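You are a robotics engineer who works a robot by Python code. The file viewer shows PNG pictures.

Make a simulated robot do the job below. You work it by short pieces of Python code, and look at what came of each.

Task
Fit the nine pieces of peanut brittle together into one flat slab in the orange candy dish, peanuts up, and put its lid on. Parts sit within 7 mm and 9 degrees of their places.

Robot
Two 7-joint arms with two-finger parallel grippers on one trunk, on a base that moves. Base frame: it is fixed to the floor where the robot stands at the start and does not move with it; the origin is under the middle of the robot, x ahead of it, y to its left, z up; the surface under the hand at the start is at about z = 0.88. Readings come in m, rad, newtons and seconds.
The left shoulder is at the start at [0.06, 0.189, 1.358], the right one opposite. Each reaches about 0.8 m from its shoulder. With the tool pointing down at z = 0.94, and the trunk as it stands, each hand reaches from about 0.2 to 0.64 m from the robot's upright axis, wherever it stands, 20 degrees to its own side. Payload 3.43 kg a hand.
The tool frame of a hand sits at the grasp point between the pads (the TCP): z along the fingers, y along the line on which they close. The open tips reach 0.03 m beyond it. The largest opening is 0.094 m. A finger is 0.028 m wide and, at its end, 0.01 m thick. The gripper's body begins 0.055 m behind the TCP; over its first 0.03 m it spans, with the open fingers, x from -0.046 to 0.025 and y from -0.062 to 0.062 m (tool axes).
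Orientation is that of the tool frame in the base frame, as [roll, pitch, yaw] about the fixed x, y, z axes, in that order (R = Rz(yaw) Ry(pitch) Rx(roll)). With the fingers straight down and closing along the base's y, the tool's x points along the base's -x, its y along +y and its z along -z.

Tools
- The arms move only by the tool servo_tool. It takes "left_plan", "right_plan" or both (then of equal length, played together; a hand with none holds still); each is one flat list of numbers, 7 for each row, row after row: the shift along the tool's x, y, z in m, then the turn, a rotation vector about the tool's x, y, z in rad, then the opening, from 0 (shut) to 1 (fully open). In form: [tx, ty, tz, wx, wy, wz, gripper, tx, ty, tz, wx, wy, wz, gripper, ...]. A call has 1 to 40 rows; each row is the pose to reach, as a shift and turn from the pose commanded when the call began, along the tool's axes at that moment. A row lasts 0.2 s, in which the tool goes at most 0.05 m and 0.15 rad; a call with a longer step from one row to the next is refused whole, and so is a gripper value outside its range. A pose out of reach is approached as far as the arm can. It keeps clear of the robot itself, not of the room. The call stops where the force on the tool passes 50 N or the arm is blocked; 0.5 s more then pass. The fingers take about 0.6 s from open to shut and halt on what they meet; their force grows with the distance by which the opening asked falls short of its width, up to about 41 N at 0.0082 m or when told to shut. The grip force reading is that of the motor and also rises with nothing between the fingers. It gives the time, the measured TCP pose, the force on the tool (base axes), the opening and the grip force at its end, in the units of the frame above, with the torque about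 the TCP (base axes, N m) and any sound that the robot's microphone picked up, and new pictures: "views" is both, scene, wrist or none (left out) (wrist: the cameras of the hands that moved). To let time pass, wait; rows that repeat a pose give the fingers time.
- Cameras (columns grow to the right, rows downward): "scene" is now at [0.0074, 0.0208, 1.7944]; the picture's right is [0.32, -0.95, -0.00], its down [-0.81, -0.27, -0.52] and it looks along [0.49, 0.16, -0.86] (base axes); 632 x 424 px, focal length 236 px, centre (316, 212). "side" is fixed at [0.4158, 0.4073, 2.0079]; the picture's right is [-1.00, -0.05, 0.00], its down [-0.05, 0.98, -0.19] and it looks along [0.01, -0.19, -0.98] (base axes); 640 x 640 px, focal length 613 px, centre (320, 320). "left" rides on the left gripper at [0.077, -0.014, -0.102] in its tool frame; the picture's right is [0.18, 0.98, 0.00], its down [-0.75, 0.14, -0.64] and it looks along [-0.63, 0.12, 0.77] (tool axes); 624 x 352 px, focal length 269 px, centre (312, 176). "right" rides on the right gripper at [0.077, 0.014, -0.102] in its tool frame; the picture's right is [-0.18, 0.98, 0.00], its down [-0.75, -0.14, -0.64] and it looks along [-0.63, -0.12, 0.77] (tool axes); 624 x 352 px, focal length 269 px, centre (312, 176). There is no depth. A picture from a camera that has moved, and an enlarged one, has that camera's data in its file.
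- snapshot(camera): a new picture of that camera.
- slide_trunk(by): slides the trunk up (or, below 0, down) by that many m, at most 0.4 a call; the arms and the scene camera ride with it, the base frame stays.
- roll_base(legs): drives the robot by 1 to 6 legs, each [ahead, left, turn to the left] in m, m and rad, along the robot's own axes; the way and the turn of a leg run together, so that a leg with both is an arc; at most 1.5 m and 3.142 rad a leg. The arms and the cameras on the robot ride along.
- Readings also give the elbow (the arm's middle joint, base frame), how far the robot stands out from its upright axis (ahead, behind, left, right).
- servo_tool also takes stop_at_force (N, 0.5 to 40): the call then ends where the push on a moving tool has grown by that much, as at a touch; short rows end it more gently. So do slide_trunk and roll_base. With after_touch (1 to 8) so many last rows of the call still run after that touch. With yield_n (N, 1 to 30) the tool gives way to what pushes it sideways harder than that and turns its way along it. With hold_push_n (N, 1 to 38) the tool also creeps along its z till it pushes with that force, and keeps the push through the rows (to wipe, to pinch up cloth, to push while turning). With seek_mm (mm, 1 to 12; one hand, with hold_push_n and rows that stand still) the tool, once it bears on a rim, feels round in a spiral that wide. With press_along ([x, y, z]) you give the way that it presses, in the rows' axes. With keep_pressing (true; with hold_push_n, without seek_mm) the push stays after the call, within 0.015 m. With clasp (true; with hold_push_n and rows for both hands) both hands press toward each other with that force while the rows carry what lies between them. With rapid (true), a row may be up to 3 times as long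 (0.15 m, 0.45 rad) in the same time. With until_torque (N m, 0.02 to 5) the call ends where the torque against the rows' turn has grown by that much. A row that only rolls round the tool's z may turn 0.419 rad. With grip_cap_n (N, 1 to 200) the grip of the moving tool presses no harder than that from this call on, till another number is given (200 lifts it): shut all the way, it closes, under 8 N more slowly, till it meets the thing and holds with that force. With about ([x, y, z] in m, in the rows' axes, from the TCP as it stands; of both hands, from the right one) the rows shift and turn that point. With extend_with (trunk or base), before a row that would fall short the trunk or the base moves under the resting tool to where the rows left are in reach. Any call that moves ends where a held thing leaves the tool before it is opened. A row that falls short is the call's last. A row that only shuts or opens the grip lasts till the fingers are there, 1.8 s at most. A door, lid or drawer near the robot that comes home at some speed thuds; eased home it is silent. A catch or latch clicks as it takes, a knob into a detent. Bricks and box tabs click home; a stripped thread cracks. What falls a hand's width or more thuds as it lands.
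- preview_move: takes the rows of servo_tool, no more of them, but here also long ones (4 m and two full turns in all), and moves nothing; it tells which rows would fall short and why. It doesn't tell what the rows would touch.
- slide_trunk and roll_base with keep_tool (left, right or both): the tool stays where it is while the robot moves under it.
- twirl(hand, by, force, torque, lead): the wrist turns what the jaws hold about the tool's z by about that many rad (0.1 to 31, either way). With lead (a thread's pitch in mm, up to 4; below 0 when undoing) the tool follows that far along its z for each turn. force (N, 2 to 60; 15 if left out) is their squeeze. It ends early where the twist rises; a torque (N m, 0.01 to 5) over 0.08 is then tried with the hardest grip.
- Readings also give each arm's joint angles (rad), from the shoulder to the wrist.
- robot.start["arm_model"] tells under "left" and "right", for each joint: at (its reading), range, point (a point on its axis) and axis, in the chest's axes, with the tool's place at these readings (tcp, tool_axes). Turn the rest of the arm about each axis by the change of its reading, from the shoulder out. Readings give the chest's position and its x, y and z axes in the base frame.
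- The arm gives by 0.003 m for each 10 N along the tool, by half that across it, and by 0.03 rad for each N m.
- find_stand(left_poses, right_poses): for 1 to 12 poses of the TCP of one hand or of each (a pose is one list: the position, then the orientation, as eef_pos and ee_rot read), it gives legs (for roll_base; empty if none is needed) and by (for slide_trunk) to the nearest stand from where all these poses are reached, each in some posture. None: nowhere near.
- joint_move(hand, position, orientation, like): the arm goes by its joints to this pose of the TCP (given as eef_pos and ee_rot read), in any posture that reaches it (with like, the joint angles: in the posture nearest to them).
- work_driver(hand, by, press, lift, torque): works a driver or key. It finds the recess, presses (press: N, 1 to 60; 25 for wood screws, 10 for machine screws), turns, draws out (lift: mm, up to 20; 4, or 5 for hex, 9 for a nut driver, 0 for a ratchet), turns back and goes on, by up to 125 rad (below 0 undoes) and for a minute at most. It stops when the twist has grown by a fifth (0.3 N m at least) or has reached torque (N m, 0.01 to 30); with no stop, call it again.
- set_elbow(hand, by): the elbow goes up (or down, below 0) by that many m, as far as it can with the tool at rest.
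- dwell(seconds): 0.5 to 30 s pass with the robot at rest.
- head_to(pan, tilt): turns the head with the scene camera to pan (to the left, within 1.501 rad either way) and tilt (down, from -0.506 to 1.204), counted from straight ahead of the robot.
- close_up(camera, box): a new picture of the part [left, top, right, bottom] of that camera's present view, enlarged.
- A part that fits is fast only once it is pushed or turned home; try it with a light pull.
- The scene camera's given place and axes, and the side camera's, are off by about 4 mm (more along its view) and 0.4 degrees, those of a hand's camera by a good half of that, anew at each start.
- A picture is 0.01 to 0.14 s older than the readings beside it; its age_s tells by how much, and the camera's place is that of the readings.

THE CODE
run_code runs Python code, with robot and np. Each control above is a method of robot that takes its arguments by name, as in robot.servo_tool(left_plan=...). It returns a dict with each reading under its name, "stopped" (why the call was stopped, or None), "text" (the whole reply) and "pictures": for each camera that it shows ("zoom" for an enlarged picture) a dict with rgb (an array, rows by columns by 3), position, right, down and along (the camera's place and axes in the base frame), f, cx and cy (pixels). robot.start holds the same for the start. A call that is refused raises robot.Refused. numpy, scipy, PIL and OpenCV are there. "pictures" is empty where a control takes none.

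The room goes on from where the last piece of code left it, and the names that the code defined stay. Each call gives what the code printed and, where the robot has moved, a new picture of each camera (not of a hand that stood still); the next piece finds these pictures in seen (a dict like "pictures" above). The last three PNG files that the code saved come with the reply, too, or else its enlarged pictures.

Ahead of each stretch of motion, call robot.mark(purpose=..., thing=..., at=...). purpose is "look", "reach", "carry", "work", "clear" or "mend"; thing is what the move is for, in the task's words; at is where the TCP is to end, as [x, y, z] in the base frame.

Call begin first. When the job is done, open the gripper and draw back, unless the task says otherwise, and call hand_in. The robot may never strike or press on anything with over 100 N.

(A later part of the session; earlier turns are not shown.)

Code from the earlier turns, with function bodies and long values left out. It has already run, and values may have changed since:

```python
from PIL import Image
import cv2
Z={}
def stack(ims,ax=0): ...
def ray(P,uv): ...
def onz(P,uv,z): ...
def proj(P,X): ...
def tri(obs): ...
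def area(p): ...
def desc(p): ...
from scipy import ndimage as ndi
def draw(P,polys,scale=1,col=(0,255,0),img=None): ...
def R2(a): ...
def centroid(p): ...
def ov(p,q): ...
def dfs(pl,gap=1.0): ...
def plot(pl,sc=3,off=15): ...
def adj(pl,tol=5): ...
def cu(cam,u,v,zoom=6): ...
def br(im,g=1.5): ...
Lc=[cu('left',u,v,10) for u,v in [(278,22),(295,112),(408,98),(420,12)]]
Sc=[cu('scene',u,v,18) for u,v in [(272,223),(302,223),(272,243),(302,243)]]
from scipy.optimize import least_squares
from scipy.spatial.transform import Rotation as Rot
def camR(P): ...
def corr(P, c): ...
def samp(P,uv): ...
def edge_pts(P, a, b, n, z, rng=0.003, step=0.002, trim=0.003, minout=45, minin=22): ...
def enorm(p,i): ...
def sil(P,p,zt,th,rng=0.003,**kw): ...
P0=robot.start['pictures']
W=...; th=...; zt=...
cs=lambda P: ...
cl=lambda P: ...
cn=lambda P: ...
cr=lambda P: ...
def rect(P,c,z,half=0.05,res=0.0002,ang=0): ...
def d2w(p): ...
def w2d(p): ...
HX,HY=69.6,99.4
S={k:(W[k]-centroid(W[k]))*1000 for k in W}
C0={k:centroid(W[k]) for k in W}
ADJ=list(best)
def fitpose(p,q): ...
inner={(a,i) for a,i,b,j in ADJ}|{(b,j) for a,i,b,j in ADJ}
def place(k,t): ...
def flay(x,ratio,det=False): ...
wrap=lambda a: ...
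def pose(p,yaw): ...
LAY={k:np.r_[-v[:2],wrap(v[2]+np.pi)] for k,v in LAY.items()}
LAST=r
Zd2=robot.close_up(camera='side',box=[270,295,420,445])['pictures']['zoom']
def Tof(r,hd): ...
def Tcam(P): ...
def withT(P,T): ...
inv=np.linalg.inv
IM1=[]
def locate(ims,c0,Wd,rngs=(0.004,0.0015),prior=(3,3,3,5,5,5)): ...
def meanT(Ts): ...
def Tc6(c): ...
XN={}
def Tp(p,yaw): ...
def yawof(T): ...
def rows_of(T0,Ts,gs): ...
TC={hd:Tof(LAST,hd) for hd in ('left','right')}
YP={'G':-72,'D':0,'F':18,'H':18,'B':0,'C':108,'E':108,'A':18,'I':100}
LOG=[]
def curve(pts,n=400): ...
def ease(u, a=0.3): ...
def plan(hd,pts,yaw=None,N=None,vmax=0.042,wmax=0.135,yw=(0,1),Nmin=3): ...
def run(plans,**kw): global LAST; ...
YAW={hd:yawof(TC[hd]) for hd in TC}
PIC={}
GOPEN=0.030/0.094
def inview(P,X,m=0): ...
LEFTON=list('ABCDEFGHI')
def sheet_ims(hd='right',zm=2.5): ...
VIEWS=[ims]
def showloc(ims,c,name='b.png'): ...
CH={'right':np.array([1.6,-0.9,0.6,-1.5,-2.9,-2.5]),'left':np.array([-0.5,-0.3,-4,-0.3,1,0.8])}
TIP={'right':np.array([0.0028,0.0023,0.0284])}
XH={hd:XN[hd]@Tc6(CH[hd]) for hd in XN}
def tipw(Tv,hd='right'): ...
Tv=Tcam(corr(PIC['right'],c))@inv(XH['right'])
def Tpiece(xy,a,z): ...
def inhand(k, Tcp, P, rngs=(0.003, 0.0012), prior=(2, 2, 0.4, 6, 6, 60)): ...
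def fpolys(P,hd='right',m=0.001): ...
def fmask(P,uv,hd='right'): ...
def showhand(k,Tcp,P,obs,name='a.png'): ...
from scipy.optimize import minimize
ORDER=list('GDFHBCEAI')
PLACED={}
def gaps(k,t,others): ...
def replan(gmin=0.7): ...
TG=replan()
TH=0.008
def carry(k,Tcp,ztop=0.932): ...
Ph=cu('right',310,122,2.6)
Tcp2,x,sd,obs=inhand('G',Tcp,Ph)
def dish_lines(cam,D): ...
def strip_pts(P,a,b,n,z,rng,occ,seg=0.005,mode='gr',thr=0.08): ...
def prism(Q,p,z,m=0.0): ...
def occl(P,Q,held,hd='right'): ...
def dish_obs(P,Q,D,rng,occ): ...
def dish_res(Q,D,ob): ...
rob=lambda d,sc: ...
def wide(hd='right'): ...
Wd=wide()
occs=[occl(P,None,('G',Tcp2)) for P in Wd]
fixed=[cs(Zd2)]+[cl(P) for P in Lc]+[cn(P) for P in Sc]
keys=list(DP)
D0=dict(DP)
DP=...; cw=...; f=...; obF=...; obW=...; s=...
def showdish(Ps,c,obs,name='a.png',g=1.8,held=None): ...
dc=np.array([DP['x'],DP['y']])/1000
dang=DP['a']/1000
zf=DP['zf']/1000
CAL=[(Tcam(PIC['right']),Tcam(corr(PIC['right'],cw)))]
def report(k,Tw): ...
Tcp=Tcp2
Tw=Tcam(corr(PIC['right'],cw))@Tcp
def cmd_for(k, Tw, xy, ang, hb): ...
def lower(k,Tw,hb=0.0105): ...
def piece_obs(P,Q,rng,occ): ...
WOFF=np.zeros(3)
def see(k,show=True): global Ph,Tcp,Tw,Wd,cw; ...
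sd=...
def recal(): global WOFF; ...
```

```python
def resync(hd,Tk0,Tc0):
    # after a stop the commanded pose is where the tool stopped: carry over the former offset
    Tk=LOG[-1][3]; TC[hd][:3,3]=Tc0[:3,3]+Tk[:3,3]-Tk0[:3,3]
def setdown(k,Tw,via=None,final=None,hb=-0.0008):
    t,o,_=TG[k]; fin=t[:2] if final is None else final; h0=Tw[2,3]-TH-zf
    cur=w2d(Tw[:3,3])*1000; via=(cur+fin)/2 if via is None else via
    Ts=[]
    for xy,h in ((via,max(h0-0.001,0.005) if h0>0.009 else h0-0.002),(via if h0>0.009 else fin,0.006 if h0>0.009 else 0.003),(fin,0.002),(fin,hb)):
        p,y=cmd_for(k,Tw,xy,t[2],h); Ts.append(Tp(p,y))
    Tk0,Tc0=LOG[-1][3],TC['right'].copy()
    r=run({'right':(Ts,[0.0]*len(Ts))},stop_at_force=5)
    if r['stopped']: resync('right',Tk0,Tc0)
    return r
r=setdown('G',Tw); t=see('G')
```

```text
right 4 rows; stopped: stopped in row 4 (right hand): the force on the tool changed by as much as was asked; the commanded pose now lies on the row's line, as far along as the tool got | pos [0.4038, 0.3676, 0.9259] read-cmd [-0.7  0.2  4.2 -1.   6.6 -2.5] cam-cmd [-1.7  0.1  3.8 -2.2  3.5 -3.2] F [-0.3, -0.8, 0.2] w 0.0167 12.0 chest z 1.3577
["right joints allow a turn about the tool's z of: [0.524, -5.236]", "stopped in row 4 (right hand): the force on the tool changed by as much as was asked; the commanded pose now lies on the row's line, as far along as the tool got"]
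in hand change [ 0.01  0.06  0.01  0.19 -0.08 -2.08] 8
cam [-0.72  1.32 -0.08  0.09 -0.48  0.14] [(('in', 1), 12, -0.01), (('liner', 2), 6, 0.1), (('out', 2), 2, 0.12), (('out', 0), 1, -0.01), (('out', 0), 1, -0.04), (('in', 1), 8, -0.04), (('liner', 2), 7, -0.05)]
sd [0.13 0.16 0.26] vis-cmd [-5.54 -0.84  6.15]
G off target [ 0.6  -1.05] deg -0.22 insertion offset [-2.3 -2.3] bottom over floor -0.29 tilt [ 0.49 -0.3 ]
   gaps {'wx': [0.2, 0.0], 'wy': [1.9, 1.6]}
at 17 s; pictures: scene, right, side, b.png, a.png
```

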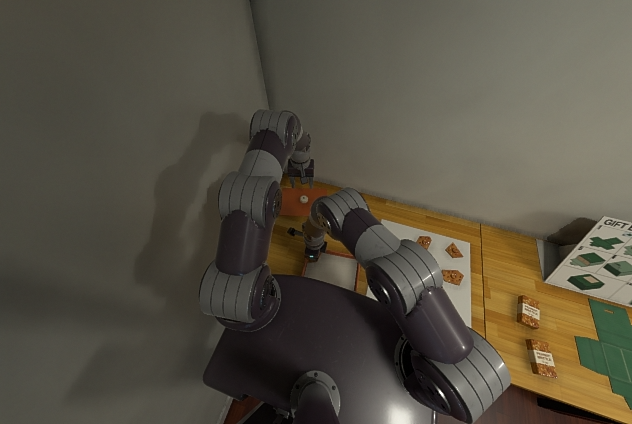

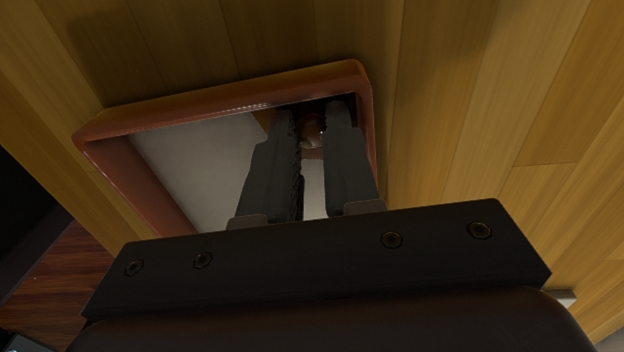

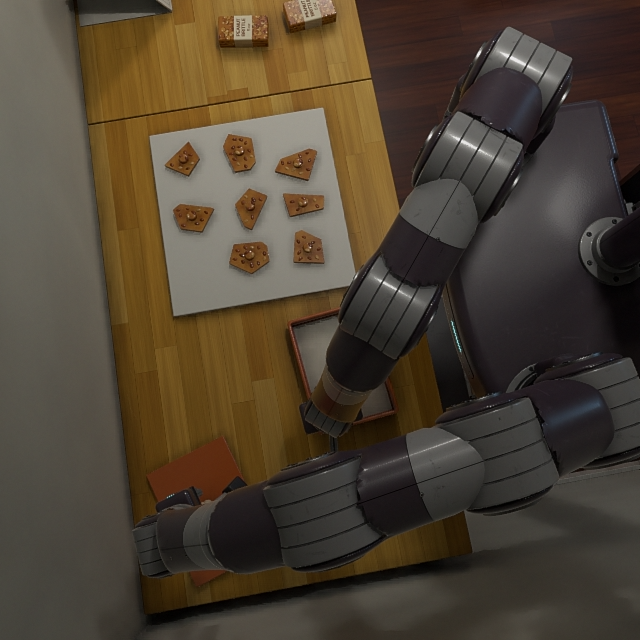

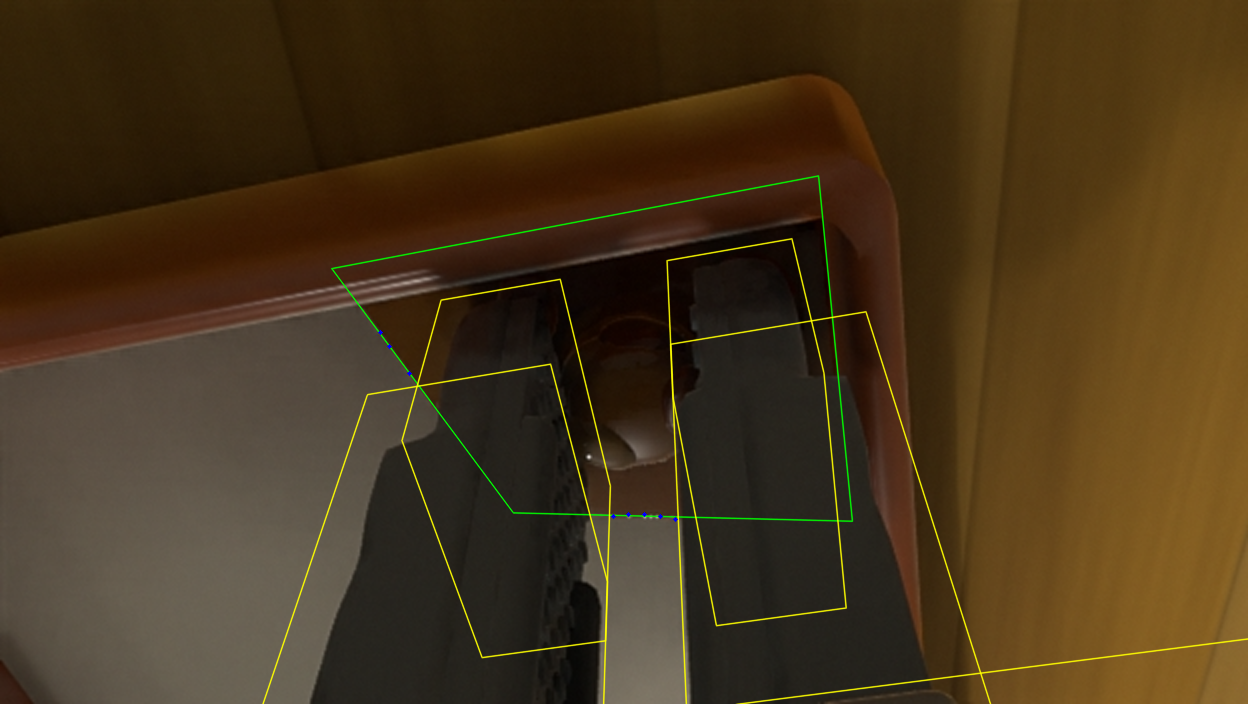

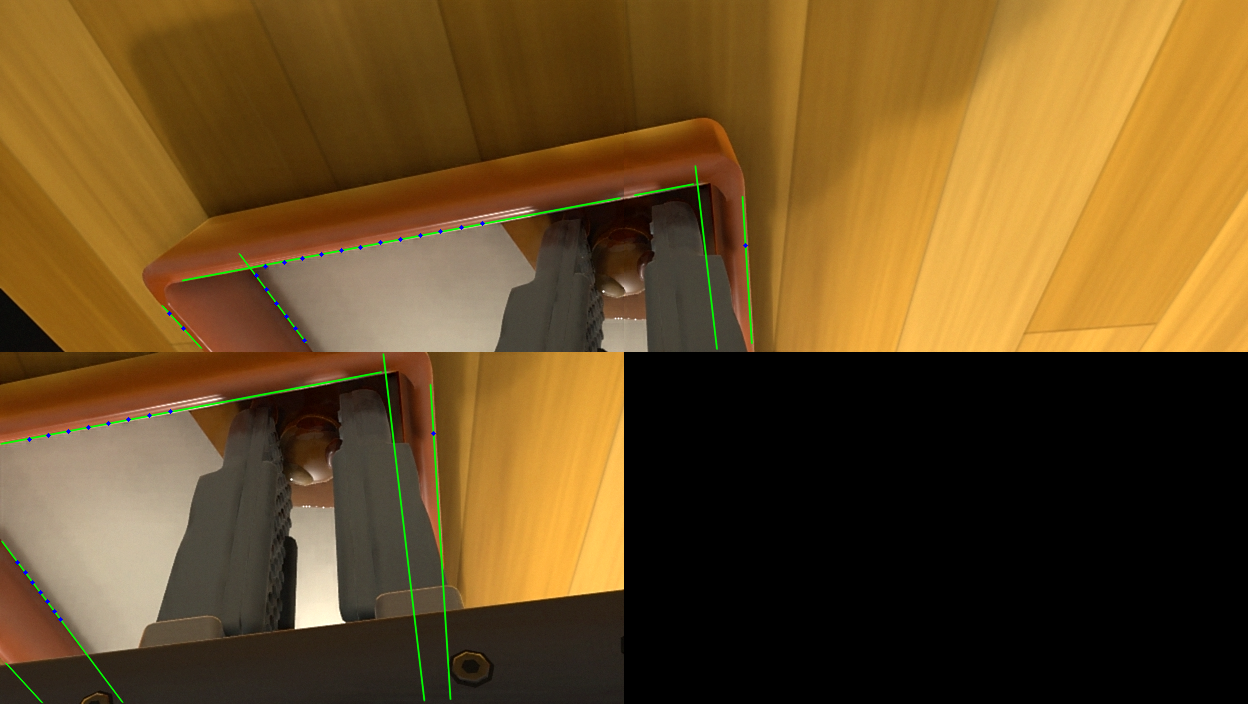

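```python
TC['right'][:3,:3]=Rot.from_rotvec([-0.0004,0.0035,0]).as_matrix()@TC['right'][:3,:3]; TC['right'][:3,3]+=[-0.002,0,0.003]
GREL=0.024/0.094
YP.update(D=10)
def release_next(k,nk,nudge=(0,0)):
    PLACED[k]=report(k,Tw)+[nudge[0],nudge[1],0]
    T0=TC['right'].copy(); T0[:2,3]+=R2(dang)@np.array(nudge)/1000
    if np.any(nudge): run({'right':([T0.copy()],[0.0])})
    robot.mark(purpose='clear',thing='piece of peanut brittle set in the candy dish',at=[float(T0[0,3]),float(T0[1,3]),0.97])
    run({'right':([T0.copy()],[GREL])})
    if nk is None: return
    p0=TC['right'][:3,3]; yg=np.radians(YP[nk])-wrap(LAY[nk][2]+dang)
    tgt=np.r_[C0[nk],zt+0.026]-WOFF-Tp([0,0,0],yg)[:3,:3]@TIP['right']
    u=(tgt-p0)[:2]; u/=np.linalg.norm(u)
    Ts=plan('right',[[*p0[:2],0.975],[*(p0[:2]+0.04*u),0.995],[*(tgt[:2]-0.05*u),0.995],[*tgt[:2],0.98],tgt],yg,yw=(0.13,0.97))
    gs=[GREL if i<3 else GOPEN for i in range(len(Ts))]
    pv=robot.preview_move(right_plan=rows_of(TC['right'],Ts,gs))['text']
    if not pv.startswith('every'): print(pv); return None
    robot.mark(purpose='reach',thing='nut knob of the next piece of peanut brittle',at=[float(tgt[0]),float(tgt[1]),0.932])
    return run({'right':(Ts,gs)})
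def see_sheet(k,show=True):
    global Tv
    ims=sheet_ims(); c0=CH['right'].copy(); c0[:3]+=camR(PIC['right']).T@WOFF*1000
    c,sd,cost=locate(ims,c0,W,prior=(1.5,1.5,1.0,2,2,2))
    CAL.append((Tcam(PIC['right']),Tcam(corr(PIC['right'],c))))
    Tv=Tcam(corr(PIC['right'],c))@inv(XH['right'])
    print([k for k,P in ims],(c-c0).round(2),round(cost,1),'tip-knob',((tipw(Tv)-np.r_[C0[k],zt])*1000).round(2),'vis-cmd',((Tv[:3,3]-TC['right'][:3,3])*1000).round(2))
    if show: showloc(ims,c)
def survey(name='c.png'):
    global SV
    P=cs(robot.close_up(camera='side',box=[272,297,412,437])['pictures']['zoom']); SV=P
    big=[cs(cu('side',u,v,8)) for u,v in ((317,345),(352,335),(334,400),(368,388))]
    return P,big
r=release_next('G','D',(0,1.0)); see_sheet('D')
P,big=survey()
im=draw(dict(P,rgb=br(P['rgb'],2)),[proj(P,np.c_[d2w(place(k,t)/1000),np.full(len(S[k]),zf+TH)]) for k,t in PLACED.items()],2); Image.fromarray(im).save('c.png')
```

```text
G off target [ 0.6  -1.05] deg -0.22 insertion offset [-2.3 -2.3] bottom over floor -0.29 tilt [ 0.49 -0.3 ]
   gaps {'wx': [0.2, 0.0], 'wy': [1.9, 1.6]}
right 1 rows; stopped: None | pos [0.4028, 0.3688, 0.9256] read-cmd [ 0.9  1.6  0.4 -0.6  3.1 -2.5] cam-cmd [-0.2  2.1 -0.1 -0.6 -0.5 -4.6] F [-0.2, 1.0, 0.0] w 0.0167 11.8 chest z 1.3577
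["right joints allow a turn about the tool's z of: [0.524, -5.236]"]
right 1 rows; stopped: None | pos [0.4033, 0.3686, 0.9257] read-cmd [ 1.4  1.4  0.5 -2.5  2.5 -2.5] cam-cmd [ 0.2  1.9 -0.1 -1.9  0.3 -4.4] F [-0.3, -0.2, -0.1] w 0.0239 0.1 chest z 1.3577
["right joints allow a turn about the tool's z of: [0.524, -5.236]"]
right 25 rows; stopped: None | pos [0.6816, 0.0067, 0.9575] read-cmd [ 0.9 -0.1  0.8 -5.9 -4.2  4.4] cam-cmd [ 1.3  0.6  1.8 -2.7 -4.   3.7] F [-0.1, 0.3, 0.0] w 0.0298 0.0 chest z 1.3572
["right joints allow a turn about the tool's z of: [4.014, -1.92]"]
['A', 'D', 'E', 'H'] [ 0.23 -0.52 -0.19 -2.32  1.91 -0.55] 8.1 tip-knob [ 0.88  0.7  27.81] vis-cmd [-2.68 -0.22  3.79]
at 23 s; pictures: scene, right, side, b.png, c.png
```

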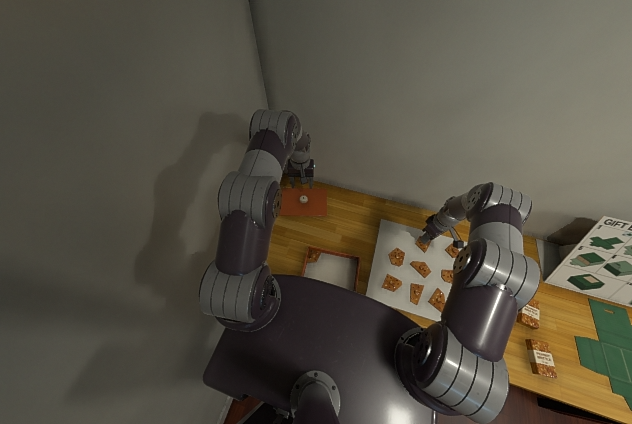

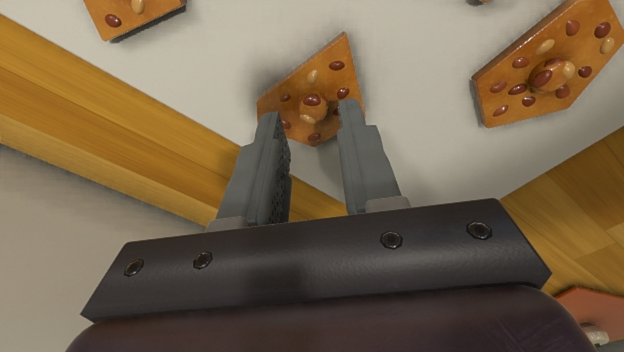

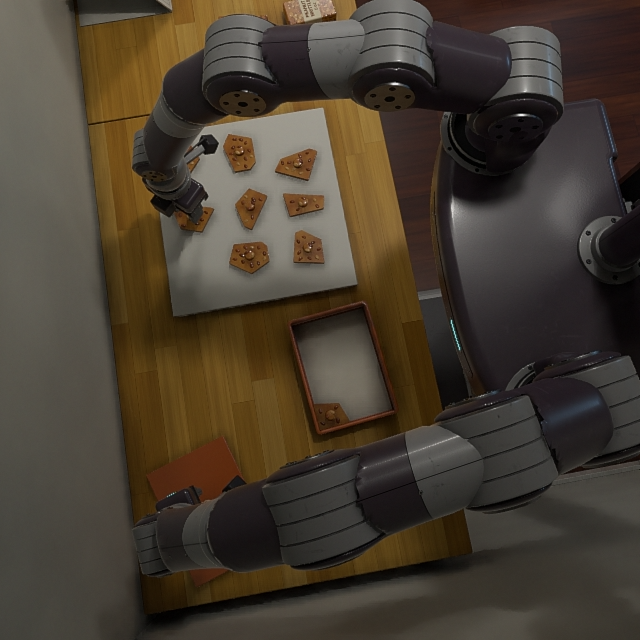

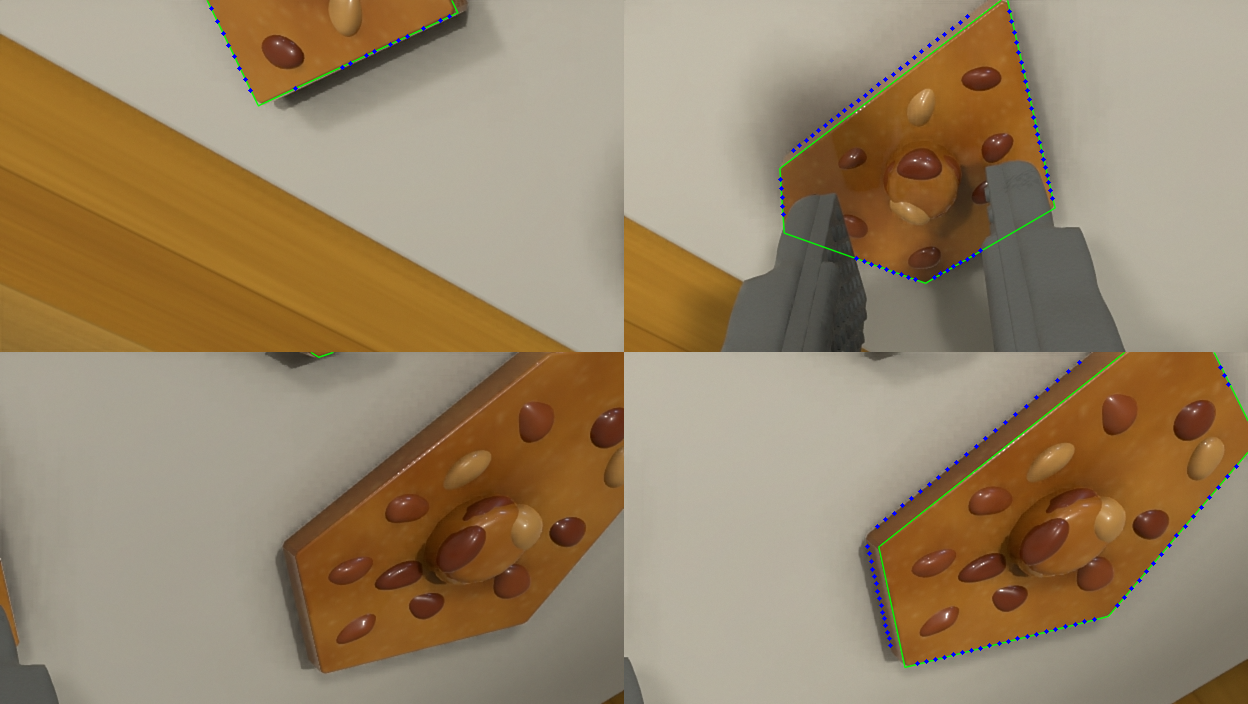

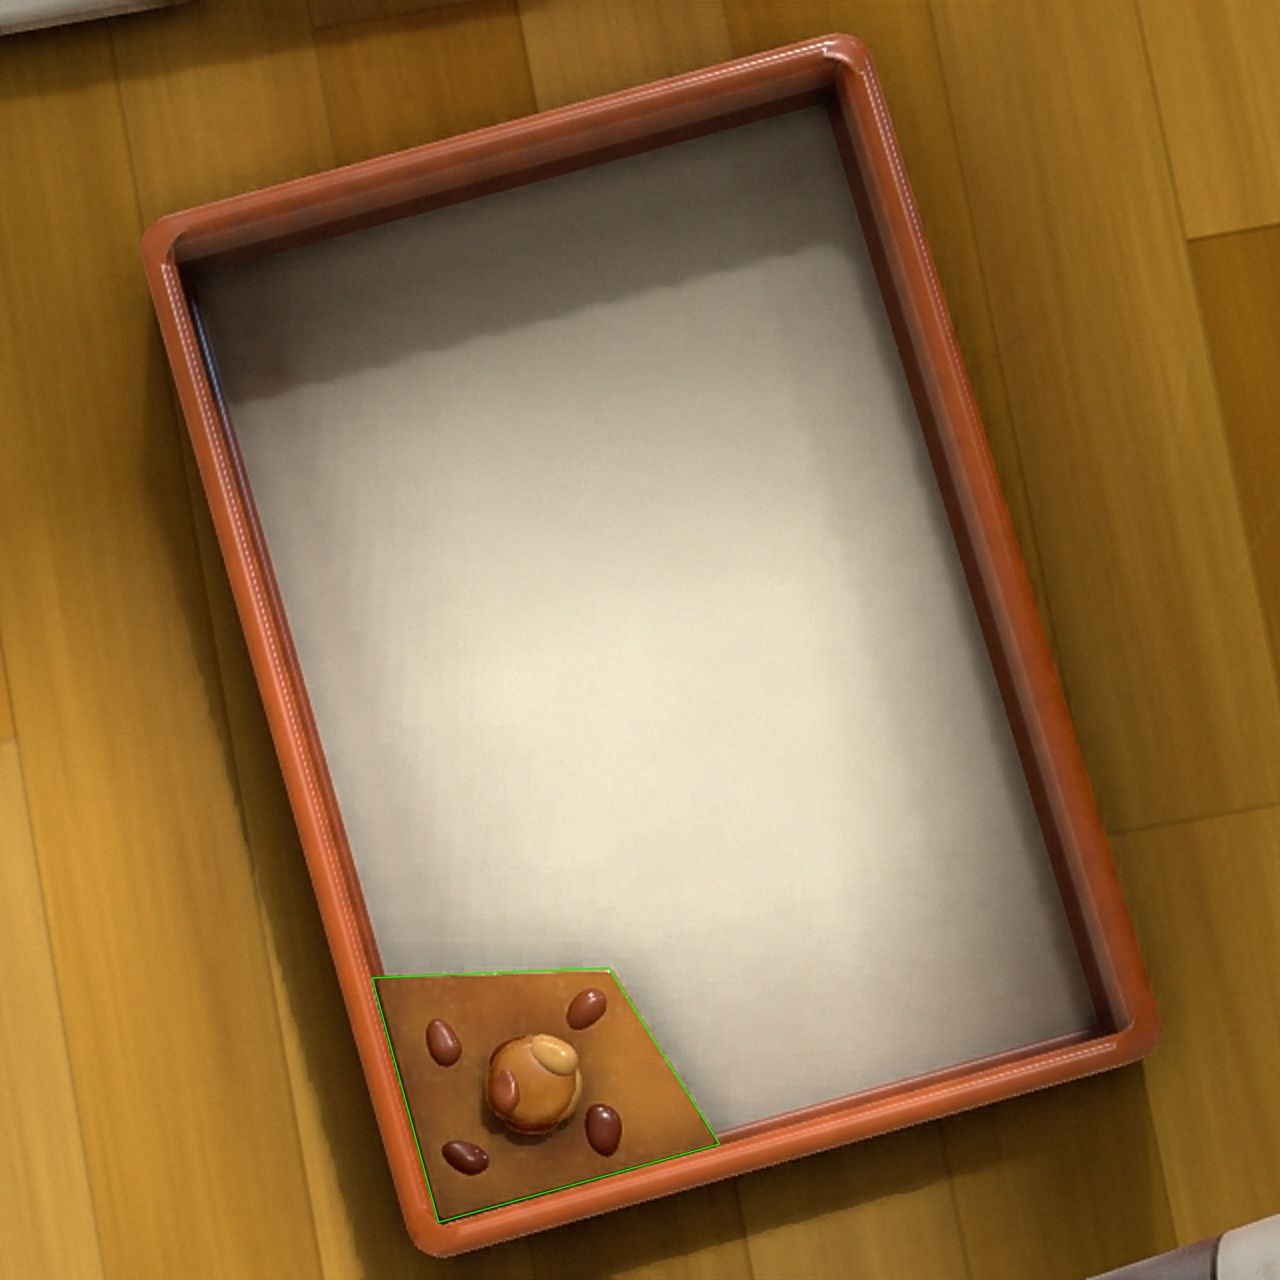

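```python
TPL={}; DREF=None
def feat(im):
    f=im.astype(np.float32); g=f[...,1]/(f[...,0]+3); l=np.log(f.sum(-1)+10)
    return ndi.gaussian_filter(g,1.2)*3+ndi.gaussian_filter(l,1.2)-ndi.gaussian_filter(l,8)
def pmask(k,res=0.0002,half=0.05,knob=0,er=9):
    n=int(round(2*half/res)); m=np.zeros((n,n),np.uint8); q=(half-S[k][:,::-1]/1000)/res-0.5
    cv2.fillConvexPoly(m,np.round(q).astype(np.int32),1); m=cv2.erode(m,np.ones((er*2+1,er*2+1),np.uint8))
    if knob: cv2.circle(m,(n//2,n//2),int(knob/res),0,-1)
    return m>0
def track(k,t,P,tpl,knob=0):
    m=pmask(k,knob=knob); ii,jj=np.nonzero(m); ii,jj=ii[::3],jj[::3]; xy=np.c_[50-(ii+.5)*.2,50-(jj+.5)*.2]
    F=feat(rect(P,d2w(t[:2]/1000),zf+TH,0.05,0.0002,dang+t[2])); x=np.zeros(3)
    for sg in (5,1):
        hp=lambda A:ndi.gaussian_filter(A,sg)-ndi.gaussian_filter(A*m,25)/np.maximum(ndi.gaussian_filter(m*1.0,25),1e-3)
        A=hp(tpl)[ii,jj]; B=hp(F)
        def f(x):
            q=xy@R2(x[2]/30).T+x[:2]; return ndi.map_coordinates(B,[(50-q[:,0])/.2-.5,(50-q[:,1])/.2-.5],order=1)-A
        x=least_squares(f,x+1e-3,diff_step=None,loss='soft_l1',f_scale=0.1).x
    return np.r_[t[:2]+R2(t[2])@x[:2],t[2]+x[2]/30]
def survey(show=True):
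    global dc,dang,DREF,TG
    P=cs(robot.close_up(camera='side',box=[272,297,412,437])['pictures']['zoom'])
    # the dish: follow its rim against the first such picture
    F=ndi.gaussian_filter(P['rgb'][...,1]/(P['rgb'][...,0]+3.0),1.0)
    if DREF is None:
        g=np.stack(np.meshgrid(np.arange(-79,79,.5),np.arange(-109,109,.5)),-1).reshape(-1,2); g=g[(abs(g[:,0])>73)|(abs(g[:,1])>103)]/1000
        Q=cs(Zd2); F0=ndi.gaussian_filter(Q['rgb'][...,1]/(Q['rgb'][...,0]+3.0),1.0); uv=proj(Q,np.c_[d2w(g),np.full(len(g),0.9115)])
        DREF=(g,ndi.map_coordinates(F0,[uv[:,1]-.5,uv[:,0]-.5],order=1),dc.copy(),dang)
    def f(x):
        uv=proj(P,np.c_[DREF[0]@R2(dang+x[2]/100).T+dc+x[:2]/1000,np.full(len(DREF[0]),0.9115)])
        return ndi.map_coordinates(F,[uv[:,1]-.5,uv[:,0]-.5],order=1)-DREF[1]
    x=least_squares(f,np.full(3,1e-3),loss='soft_l1',f_scale=0.03).x
    dc=dc+x[:2]/1000; dang+=x[2]/100; DP.update(x=dc[0]*1000,y=dc[1]*1000,a=dang*1000)
    print('dish moved since start',((dc-DREF[2])*1000).round(2),round(np.degrees(dang-DREF[3]),2))
    for k in PLACED:
        t=PLACED[k]; u,v=proj(cs(P0['side']),np.r_[d2w(t[:2]/1000),zf+TH]); Q=cs(cu('side',u,v,9))
        if k in TPL: t1=track(k,t,Q,TPL[k])
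        else:
            tt=track(k,t,Q,feat(rect(cs(Z[k]),C0[k],zt+0.0005,0.05,0.0002,0)),knob=0.015)
            ob=[o for o in piece_obs(Q,Q,0.002,[]) if o[0][0]==k]
            def f(x):
                p=d2w(place(k,x)/1000); r=[]
                for (m,i),a,n,z,uv in ob:
                    a,b,n=enorm(p,i); d=(onz(Q,uv,z)[:,:2]-a)@n*1000; r.append(rob(d,0.4)/0.15*np.sqrt(2/max(len(d),5)))
                return np.concatenate(r+[(x-tt)/[0.2,0.2,0.005]])
            t1=least_squares(f,tt).x; print(' texture',((tt-t)*[1,1,57.3]).round(2))
            TPL[k]=feat(rect(Q,d2w(t1[:2]/1000),zf+TH,0.05,0.0002,dang+t1[2]))
        PLACED[k]=t1
        print(' ',k,'change',((t1-t)*[1,1,57.3]).round(2),'off even layout',((t1-LAY[k])*[1,1,57.3]).round(2))
    k=list(PLACED)[-1]; print('  gaps',k,{a:b.round(1).tolist() for a,b in gaps(k,PLACED[k],PLACED).items()})
    if len(PLACED)<9:
        TG=replan(); print('  plan',{k:round(TG[k][2],2) for k in TG})
    if show: Image.fromarray(draw(dict(P,rgb=br(P['rgb'],2)),[proj(P,np.c_[d2w(place(k,t)/1000),np.full(len(S[k]),zf+TH)]) for k,t in PLACED.items()][-1:],1.5)).save('c.png')
def grasp(k):
    global Tcp
    delta=np.r_[C0[k],zt+0.0015]-tipw(Tv); p0=TC['right'][:3,3]; tgt=p0+delta
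    Ts=plan('right',[[*tgt[:2],p0[2]-0.008],tgt],N=4); Tk0,Tc0=LOG[-1][3],TC['right'].copy()
    r=run({'right':(Ts,[GOPEN]*4)},stop_at_force=6)
    if r['stopped']: resync('right',Tk0,Tc0)
    see_sheet(k,False); e=(tipw(Tv)-np.r_[C0[k],zt])*1000
    if np.hypot(*e[:2])>2.5 or not -0.5<e[2]<3.2: print('check grasp'); return False
    r=run({'right':([TC['right'].copy()],[0.0])},grip_cap_n=15)
    Ph=cu('right',310,118,2.2)
    Tcp,x,sd,obs=inhand(k,inv(Tv@XH['right'])@Tpiece(C0[k],0,zt),Ph,prior=(2,2,0.3,1.5,1.5,60)); print('moved by the grip',x.round(2),sd.round(2)); showhand(k,Tcp,Ph,obs,'b.png')
    return 0.014<r['right_width']<0.019
recal_=recal
def recal():
    global Tv
    Tcw=Tv@XH['right']; recal_(); Tv=Tcw@inv(XH['right'])
recal(); survey()
if grasp('D') and carry('D',Tcp,0.928): t=see('D')
```

```text
CH [ 1.37  0.93  4.35 -2.75 -3.92 -1.63] WOFF [-4.16 -1.1   2.23] TIP [-1.04  1.23 30.01] rms [0.96 0.64 0.54 1.08 1.24 0.57]
dish moved since start [0.01 0.02] -0.0
 texture [-0.41  0.07 -0.22]
  G change [-0.46  0.07 -0.27] off even layout [ 0.54  0.33 -0.49]
  gaps G {'wx': [0.8, 0.4], 'wy': [1.0, 0.4]}
  plan {'D': np.float64(3.0), 'F': np.float64(1.93), 'H': np.float64(1.74), 'B': np.float64(1.71), 'C': np.float64(1.71), 'E': np.float64(1.17), 'A': np.float64(1.68), 'I': np.float64(1.75)}
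right 4 rows; stopped: None | pos [0.6807, 0.0082, 0.9322] read-cmd [ 0.9  2.1  1.8 -4.9 -2.5  4.4] cam-cmd [ 1.4  1.1  2.  -3.3 -4.4  0.8] F [0.2, 1.2, -0.5] w 0.0298 0.0 chest z 1.3572
["right joints allow a turn about the tool's z of: [4.014, -1.92]"]
['A', 'D', 'E', 'H'] [-0.03 -0.4  -0.19 -2.26  2.87 -0.83] 7.4 tip-knob [0.   0.66 2.02] vis-cmd [-3.15  0.06  4.32]
right 1 rows; stopped: None | pos [0.6812, 0.0077, 0.9321] read-cmd [ 1.4  1.6  1.7 -2.2 -1.7  3.4] cam-cmd [ 3.1  1.4  3.  -0.5 -3.3  2.6] F [-0.1, 0.3, -0.1] w 0.0173 12.2 chest z 1.3572
["right joints allow a turn about the tool's z of: [4.014, -1.92]"]
moved by the grip [-0.47  0.06 -0.04 -0.17  0.02  1.46] [0.1  0.1  0.2  1.49 1.49 3.5 ]
right 17 rows; stopped: stopped in row 5 (right hand): the held thing left the tool; the commanded pose is now the measured one | pos [0.6401, 0.0504, 0.9867] read-cmd [ 288.4 -287.8   26.6    2.3   -4.6  733.3] cam-cmd [ 287.9 -289.2   26.9    2.3   -4.8  733.6] F [0.6, -0.9, -0.1] w 0.0003 5.4 chest z 1.3572
["right joints allow a turn about the tool's z of: [3.665, -2.094]", 'stopped in row 5 (right hand): the held thing left the tool; the commanded pose is now the measured one']
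in hand change [0. 0. 0. 0. 0. 0.] 0
cam [0. 0. 0. 0. 0. 0.] []
sd [1.43 1.45 1.24] vis-cmd [ 282.92 -290.53   29.18]
D off target [ 176.74 -366.75] deg 42.03 insertion offset [-1.1 -2.3] bottom over floor 59.67 tilt [ 0.05 -0.27]
   gaps {'wx': [495.4, 491.7], 'G': [203.8, 231.0]}
at 28 s; pictures: scene, right, side, c.png, b.png, a.png
```

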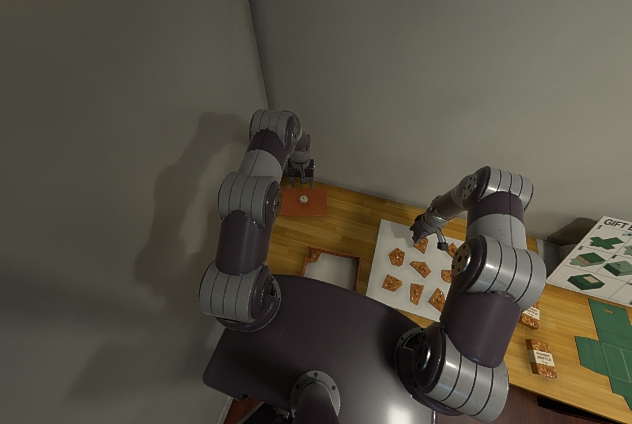

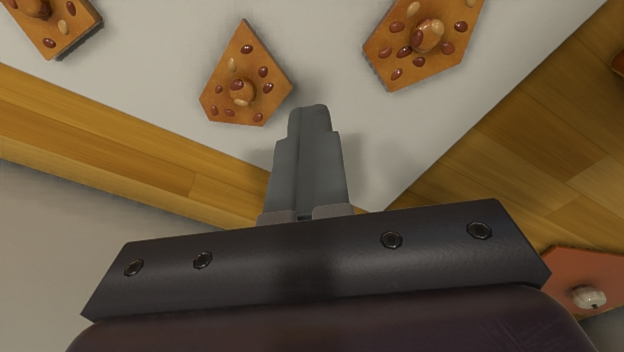

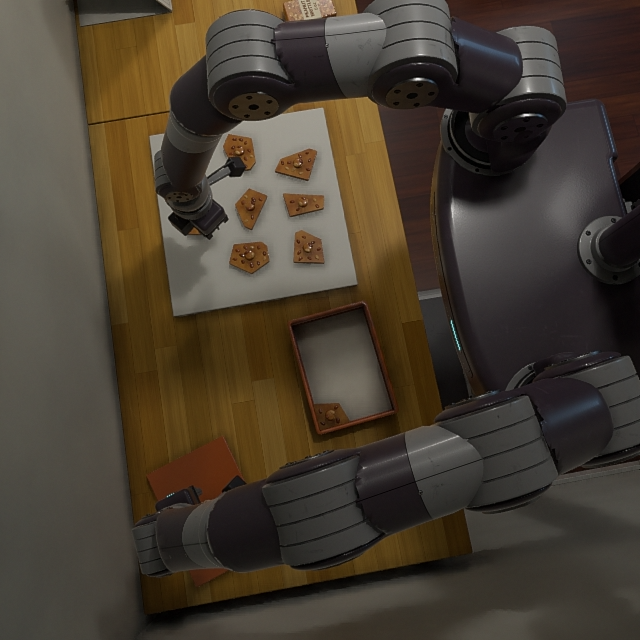

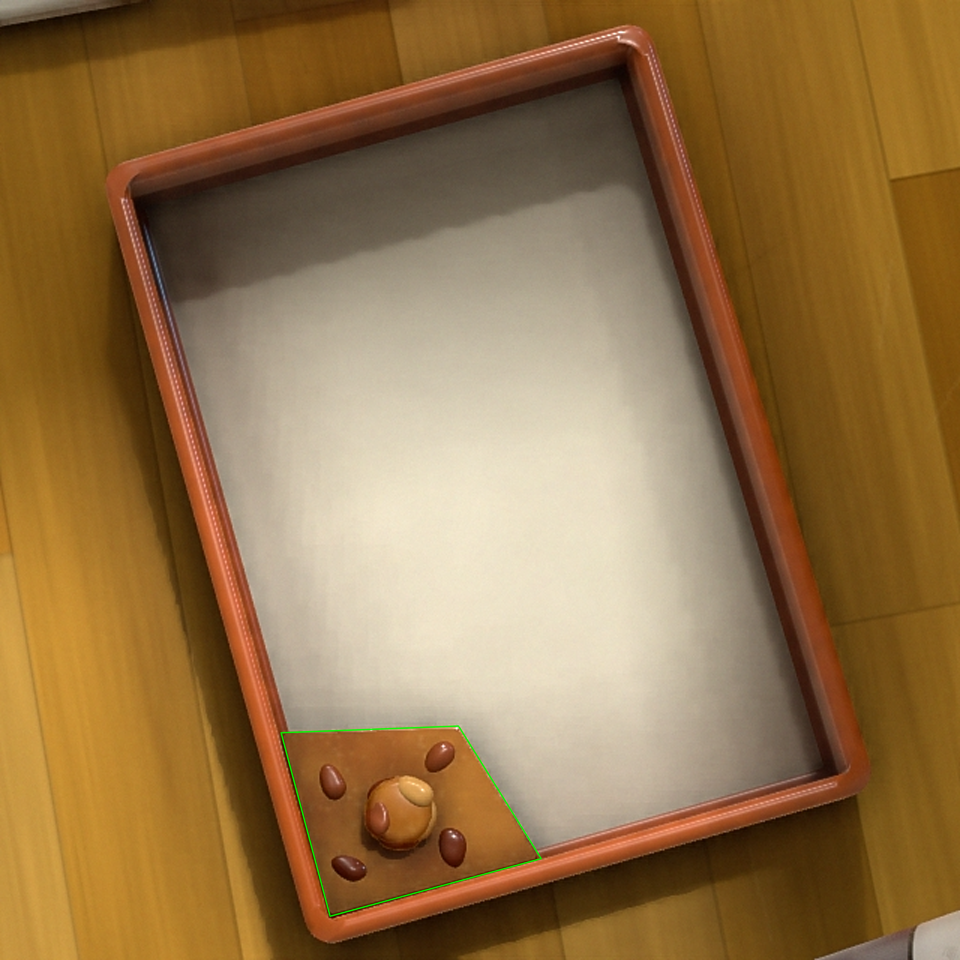

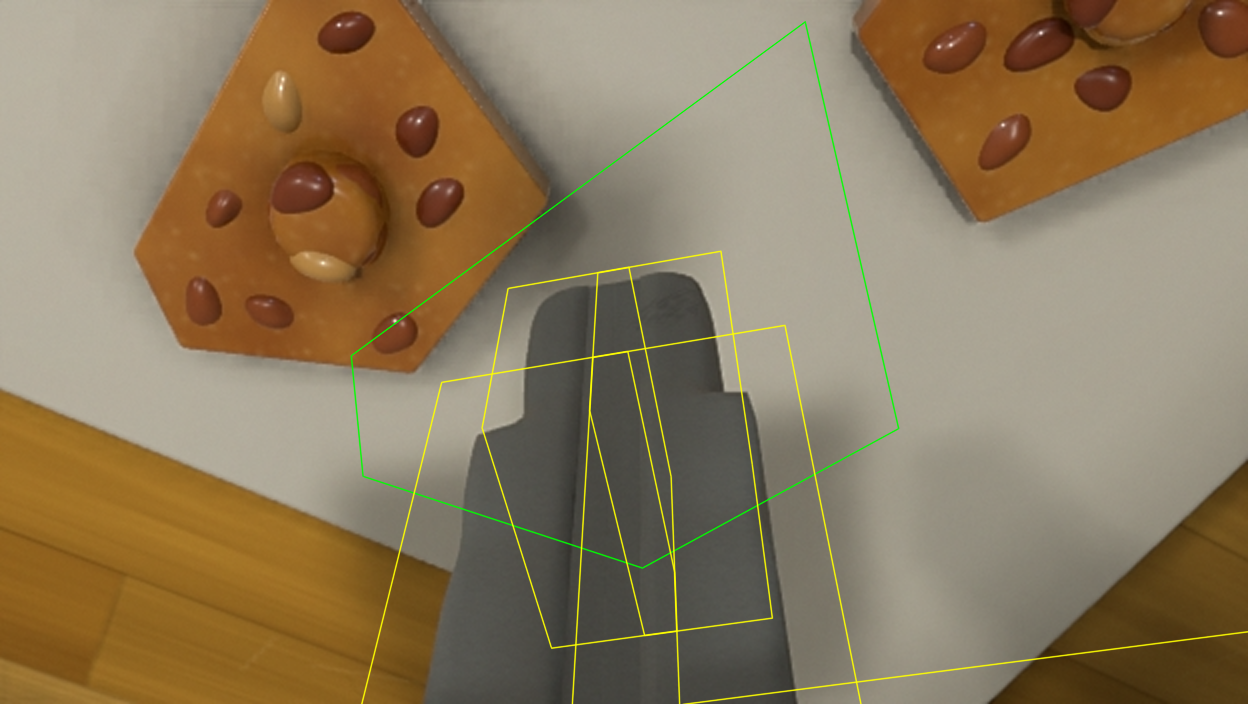

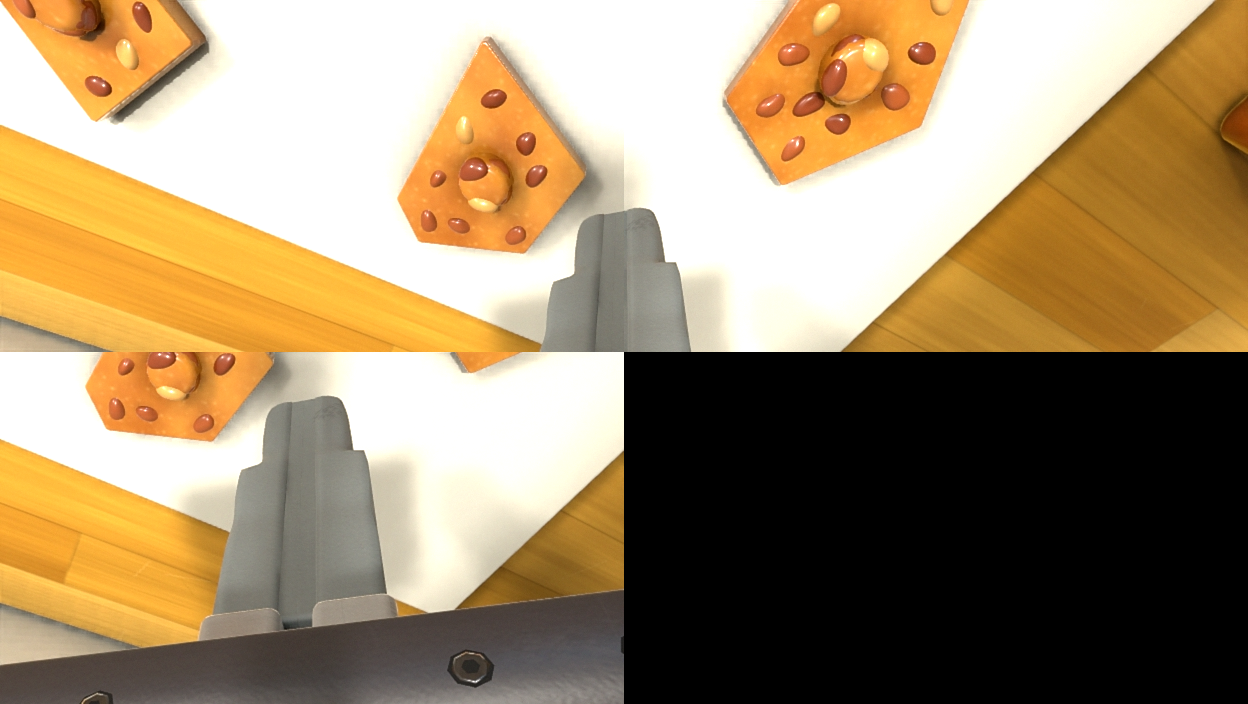

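```python
print(LAST['text'])
CAL.pop()
TC['right']=meanT([LOG[-1][2],LOG[-1][3]]); YAW['right']=yawof(TC['right'])
ims=sheet_ims(); c0=CH['right'].copy(); c0[:3]+=camR(PIC['right']).T@WOFF*1000
c,sd,cost=locate(ims,c0,W,prior=(1.5,1.5,1.0,2,2,2)); print([k for k,P in ims],c-c0,cost)
Q=corr(PIC['right'],c)
pts=onz(Q,[(209,121),(263,126),(293,87),(244,18),(199,99)],zt)[:,:2]
tD=fitpose(S['D']/1000,pts); print(tD,np.degrees(tD[2]),(tD[:2]-C0['D'])*1000,np.abs(S['D']/1000@R2(tD[2]).T+tD[:2]-pts).max())
k1=cu('right',243,90,6); k2=cu('right',428,35,6); k3=cu('right',40,10,5)
u,v=proj(seen['scene'],np.r_[C0['B'],zt]); k4=cu('scene',u,v,30)
Image.fromarray(br(np.vstack([np.hstack([k1['rgb'],k2['rgb']]),np.hstack([k3['rgb'],k4['rgb'][36:388,:624]])]),1.4)).save('a.png')
Image.fromarray(br(cv2.resize(VIEWS[1][0][1]['rgb'][:,:400],None,fx=3,fy=3,interpolation=cv2.INTER_CUBIC),1.5)).save('b.png')
```

```text
clock: 27.8
left_eef_pos: [0.5941, 0.5362, 1.0517]
left_ee_rot: [-3.141, -0.001, -2.629]
left_contact_force: [0.0, 0.6, 0.0]
left_moment: [0.0, 0.05, 0.01]
left_width: 0.0608
left_finger_force: 0.1
left_joint angles: [0.148, 1.031, 0.25, 1.203, 0.0, 0.66, 0.155]
left_elbow: [0.4092, 0.4642, 1.4542]
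right_eef_pos: [0.6401, 0.0504, 0.9867]
right_ee_rot: [3.142, 0.005, -2.232]
right_contact_force: [0.6, -0.9, -0.1]
right_moment: [-0.01, -0.01, 0.03]
right_width: 0.0003
right_finger_force: 5.4
right_joint angles: [0.08, 1.031, 0.367, 1.367, 0.009, 0.368, -0.792]
right_elbow: [0.5039, 0.0334, 1.4324]
right joints allow a turn about the tool's z of: [3.665, -2.094]
trunk travel left (down, up): [-0.93, 0.06]
robot x, y, heading: [0.1121, 0.1677, 0.202]
stands out: [0.598, 0.258, 0.315, 0.283]
chest position: [0.1142, 0.1671, 1.3572]
chest axes: [[0.9785, 0.2062, -0.0028], [-0.2062, 0.9785, 0.0003], [0.0028, 0.0003, 1.0]]
head pan, tilt: [0.321, 1.028]
stopped in row 5 (right hand): the held thing left the tool; the commanded pose is now the measured one
['A', 'H'] [ 1.2634 -0.2334 -0.226  -1.0392 -1.5214 -0.4563] 5.833167268568805
[0.667  0.0142 0.1343] 7.697546803961175 [-9.2922  7.1587] 0.0007189653350146985
at 28 s; pictures: a.png, b.png
```

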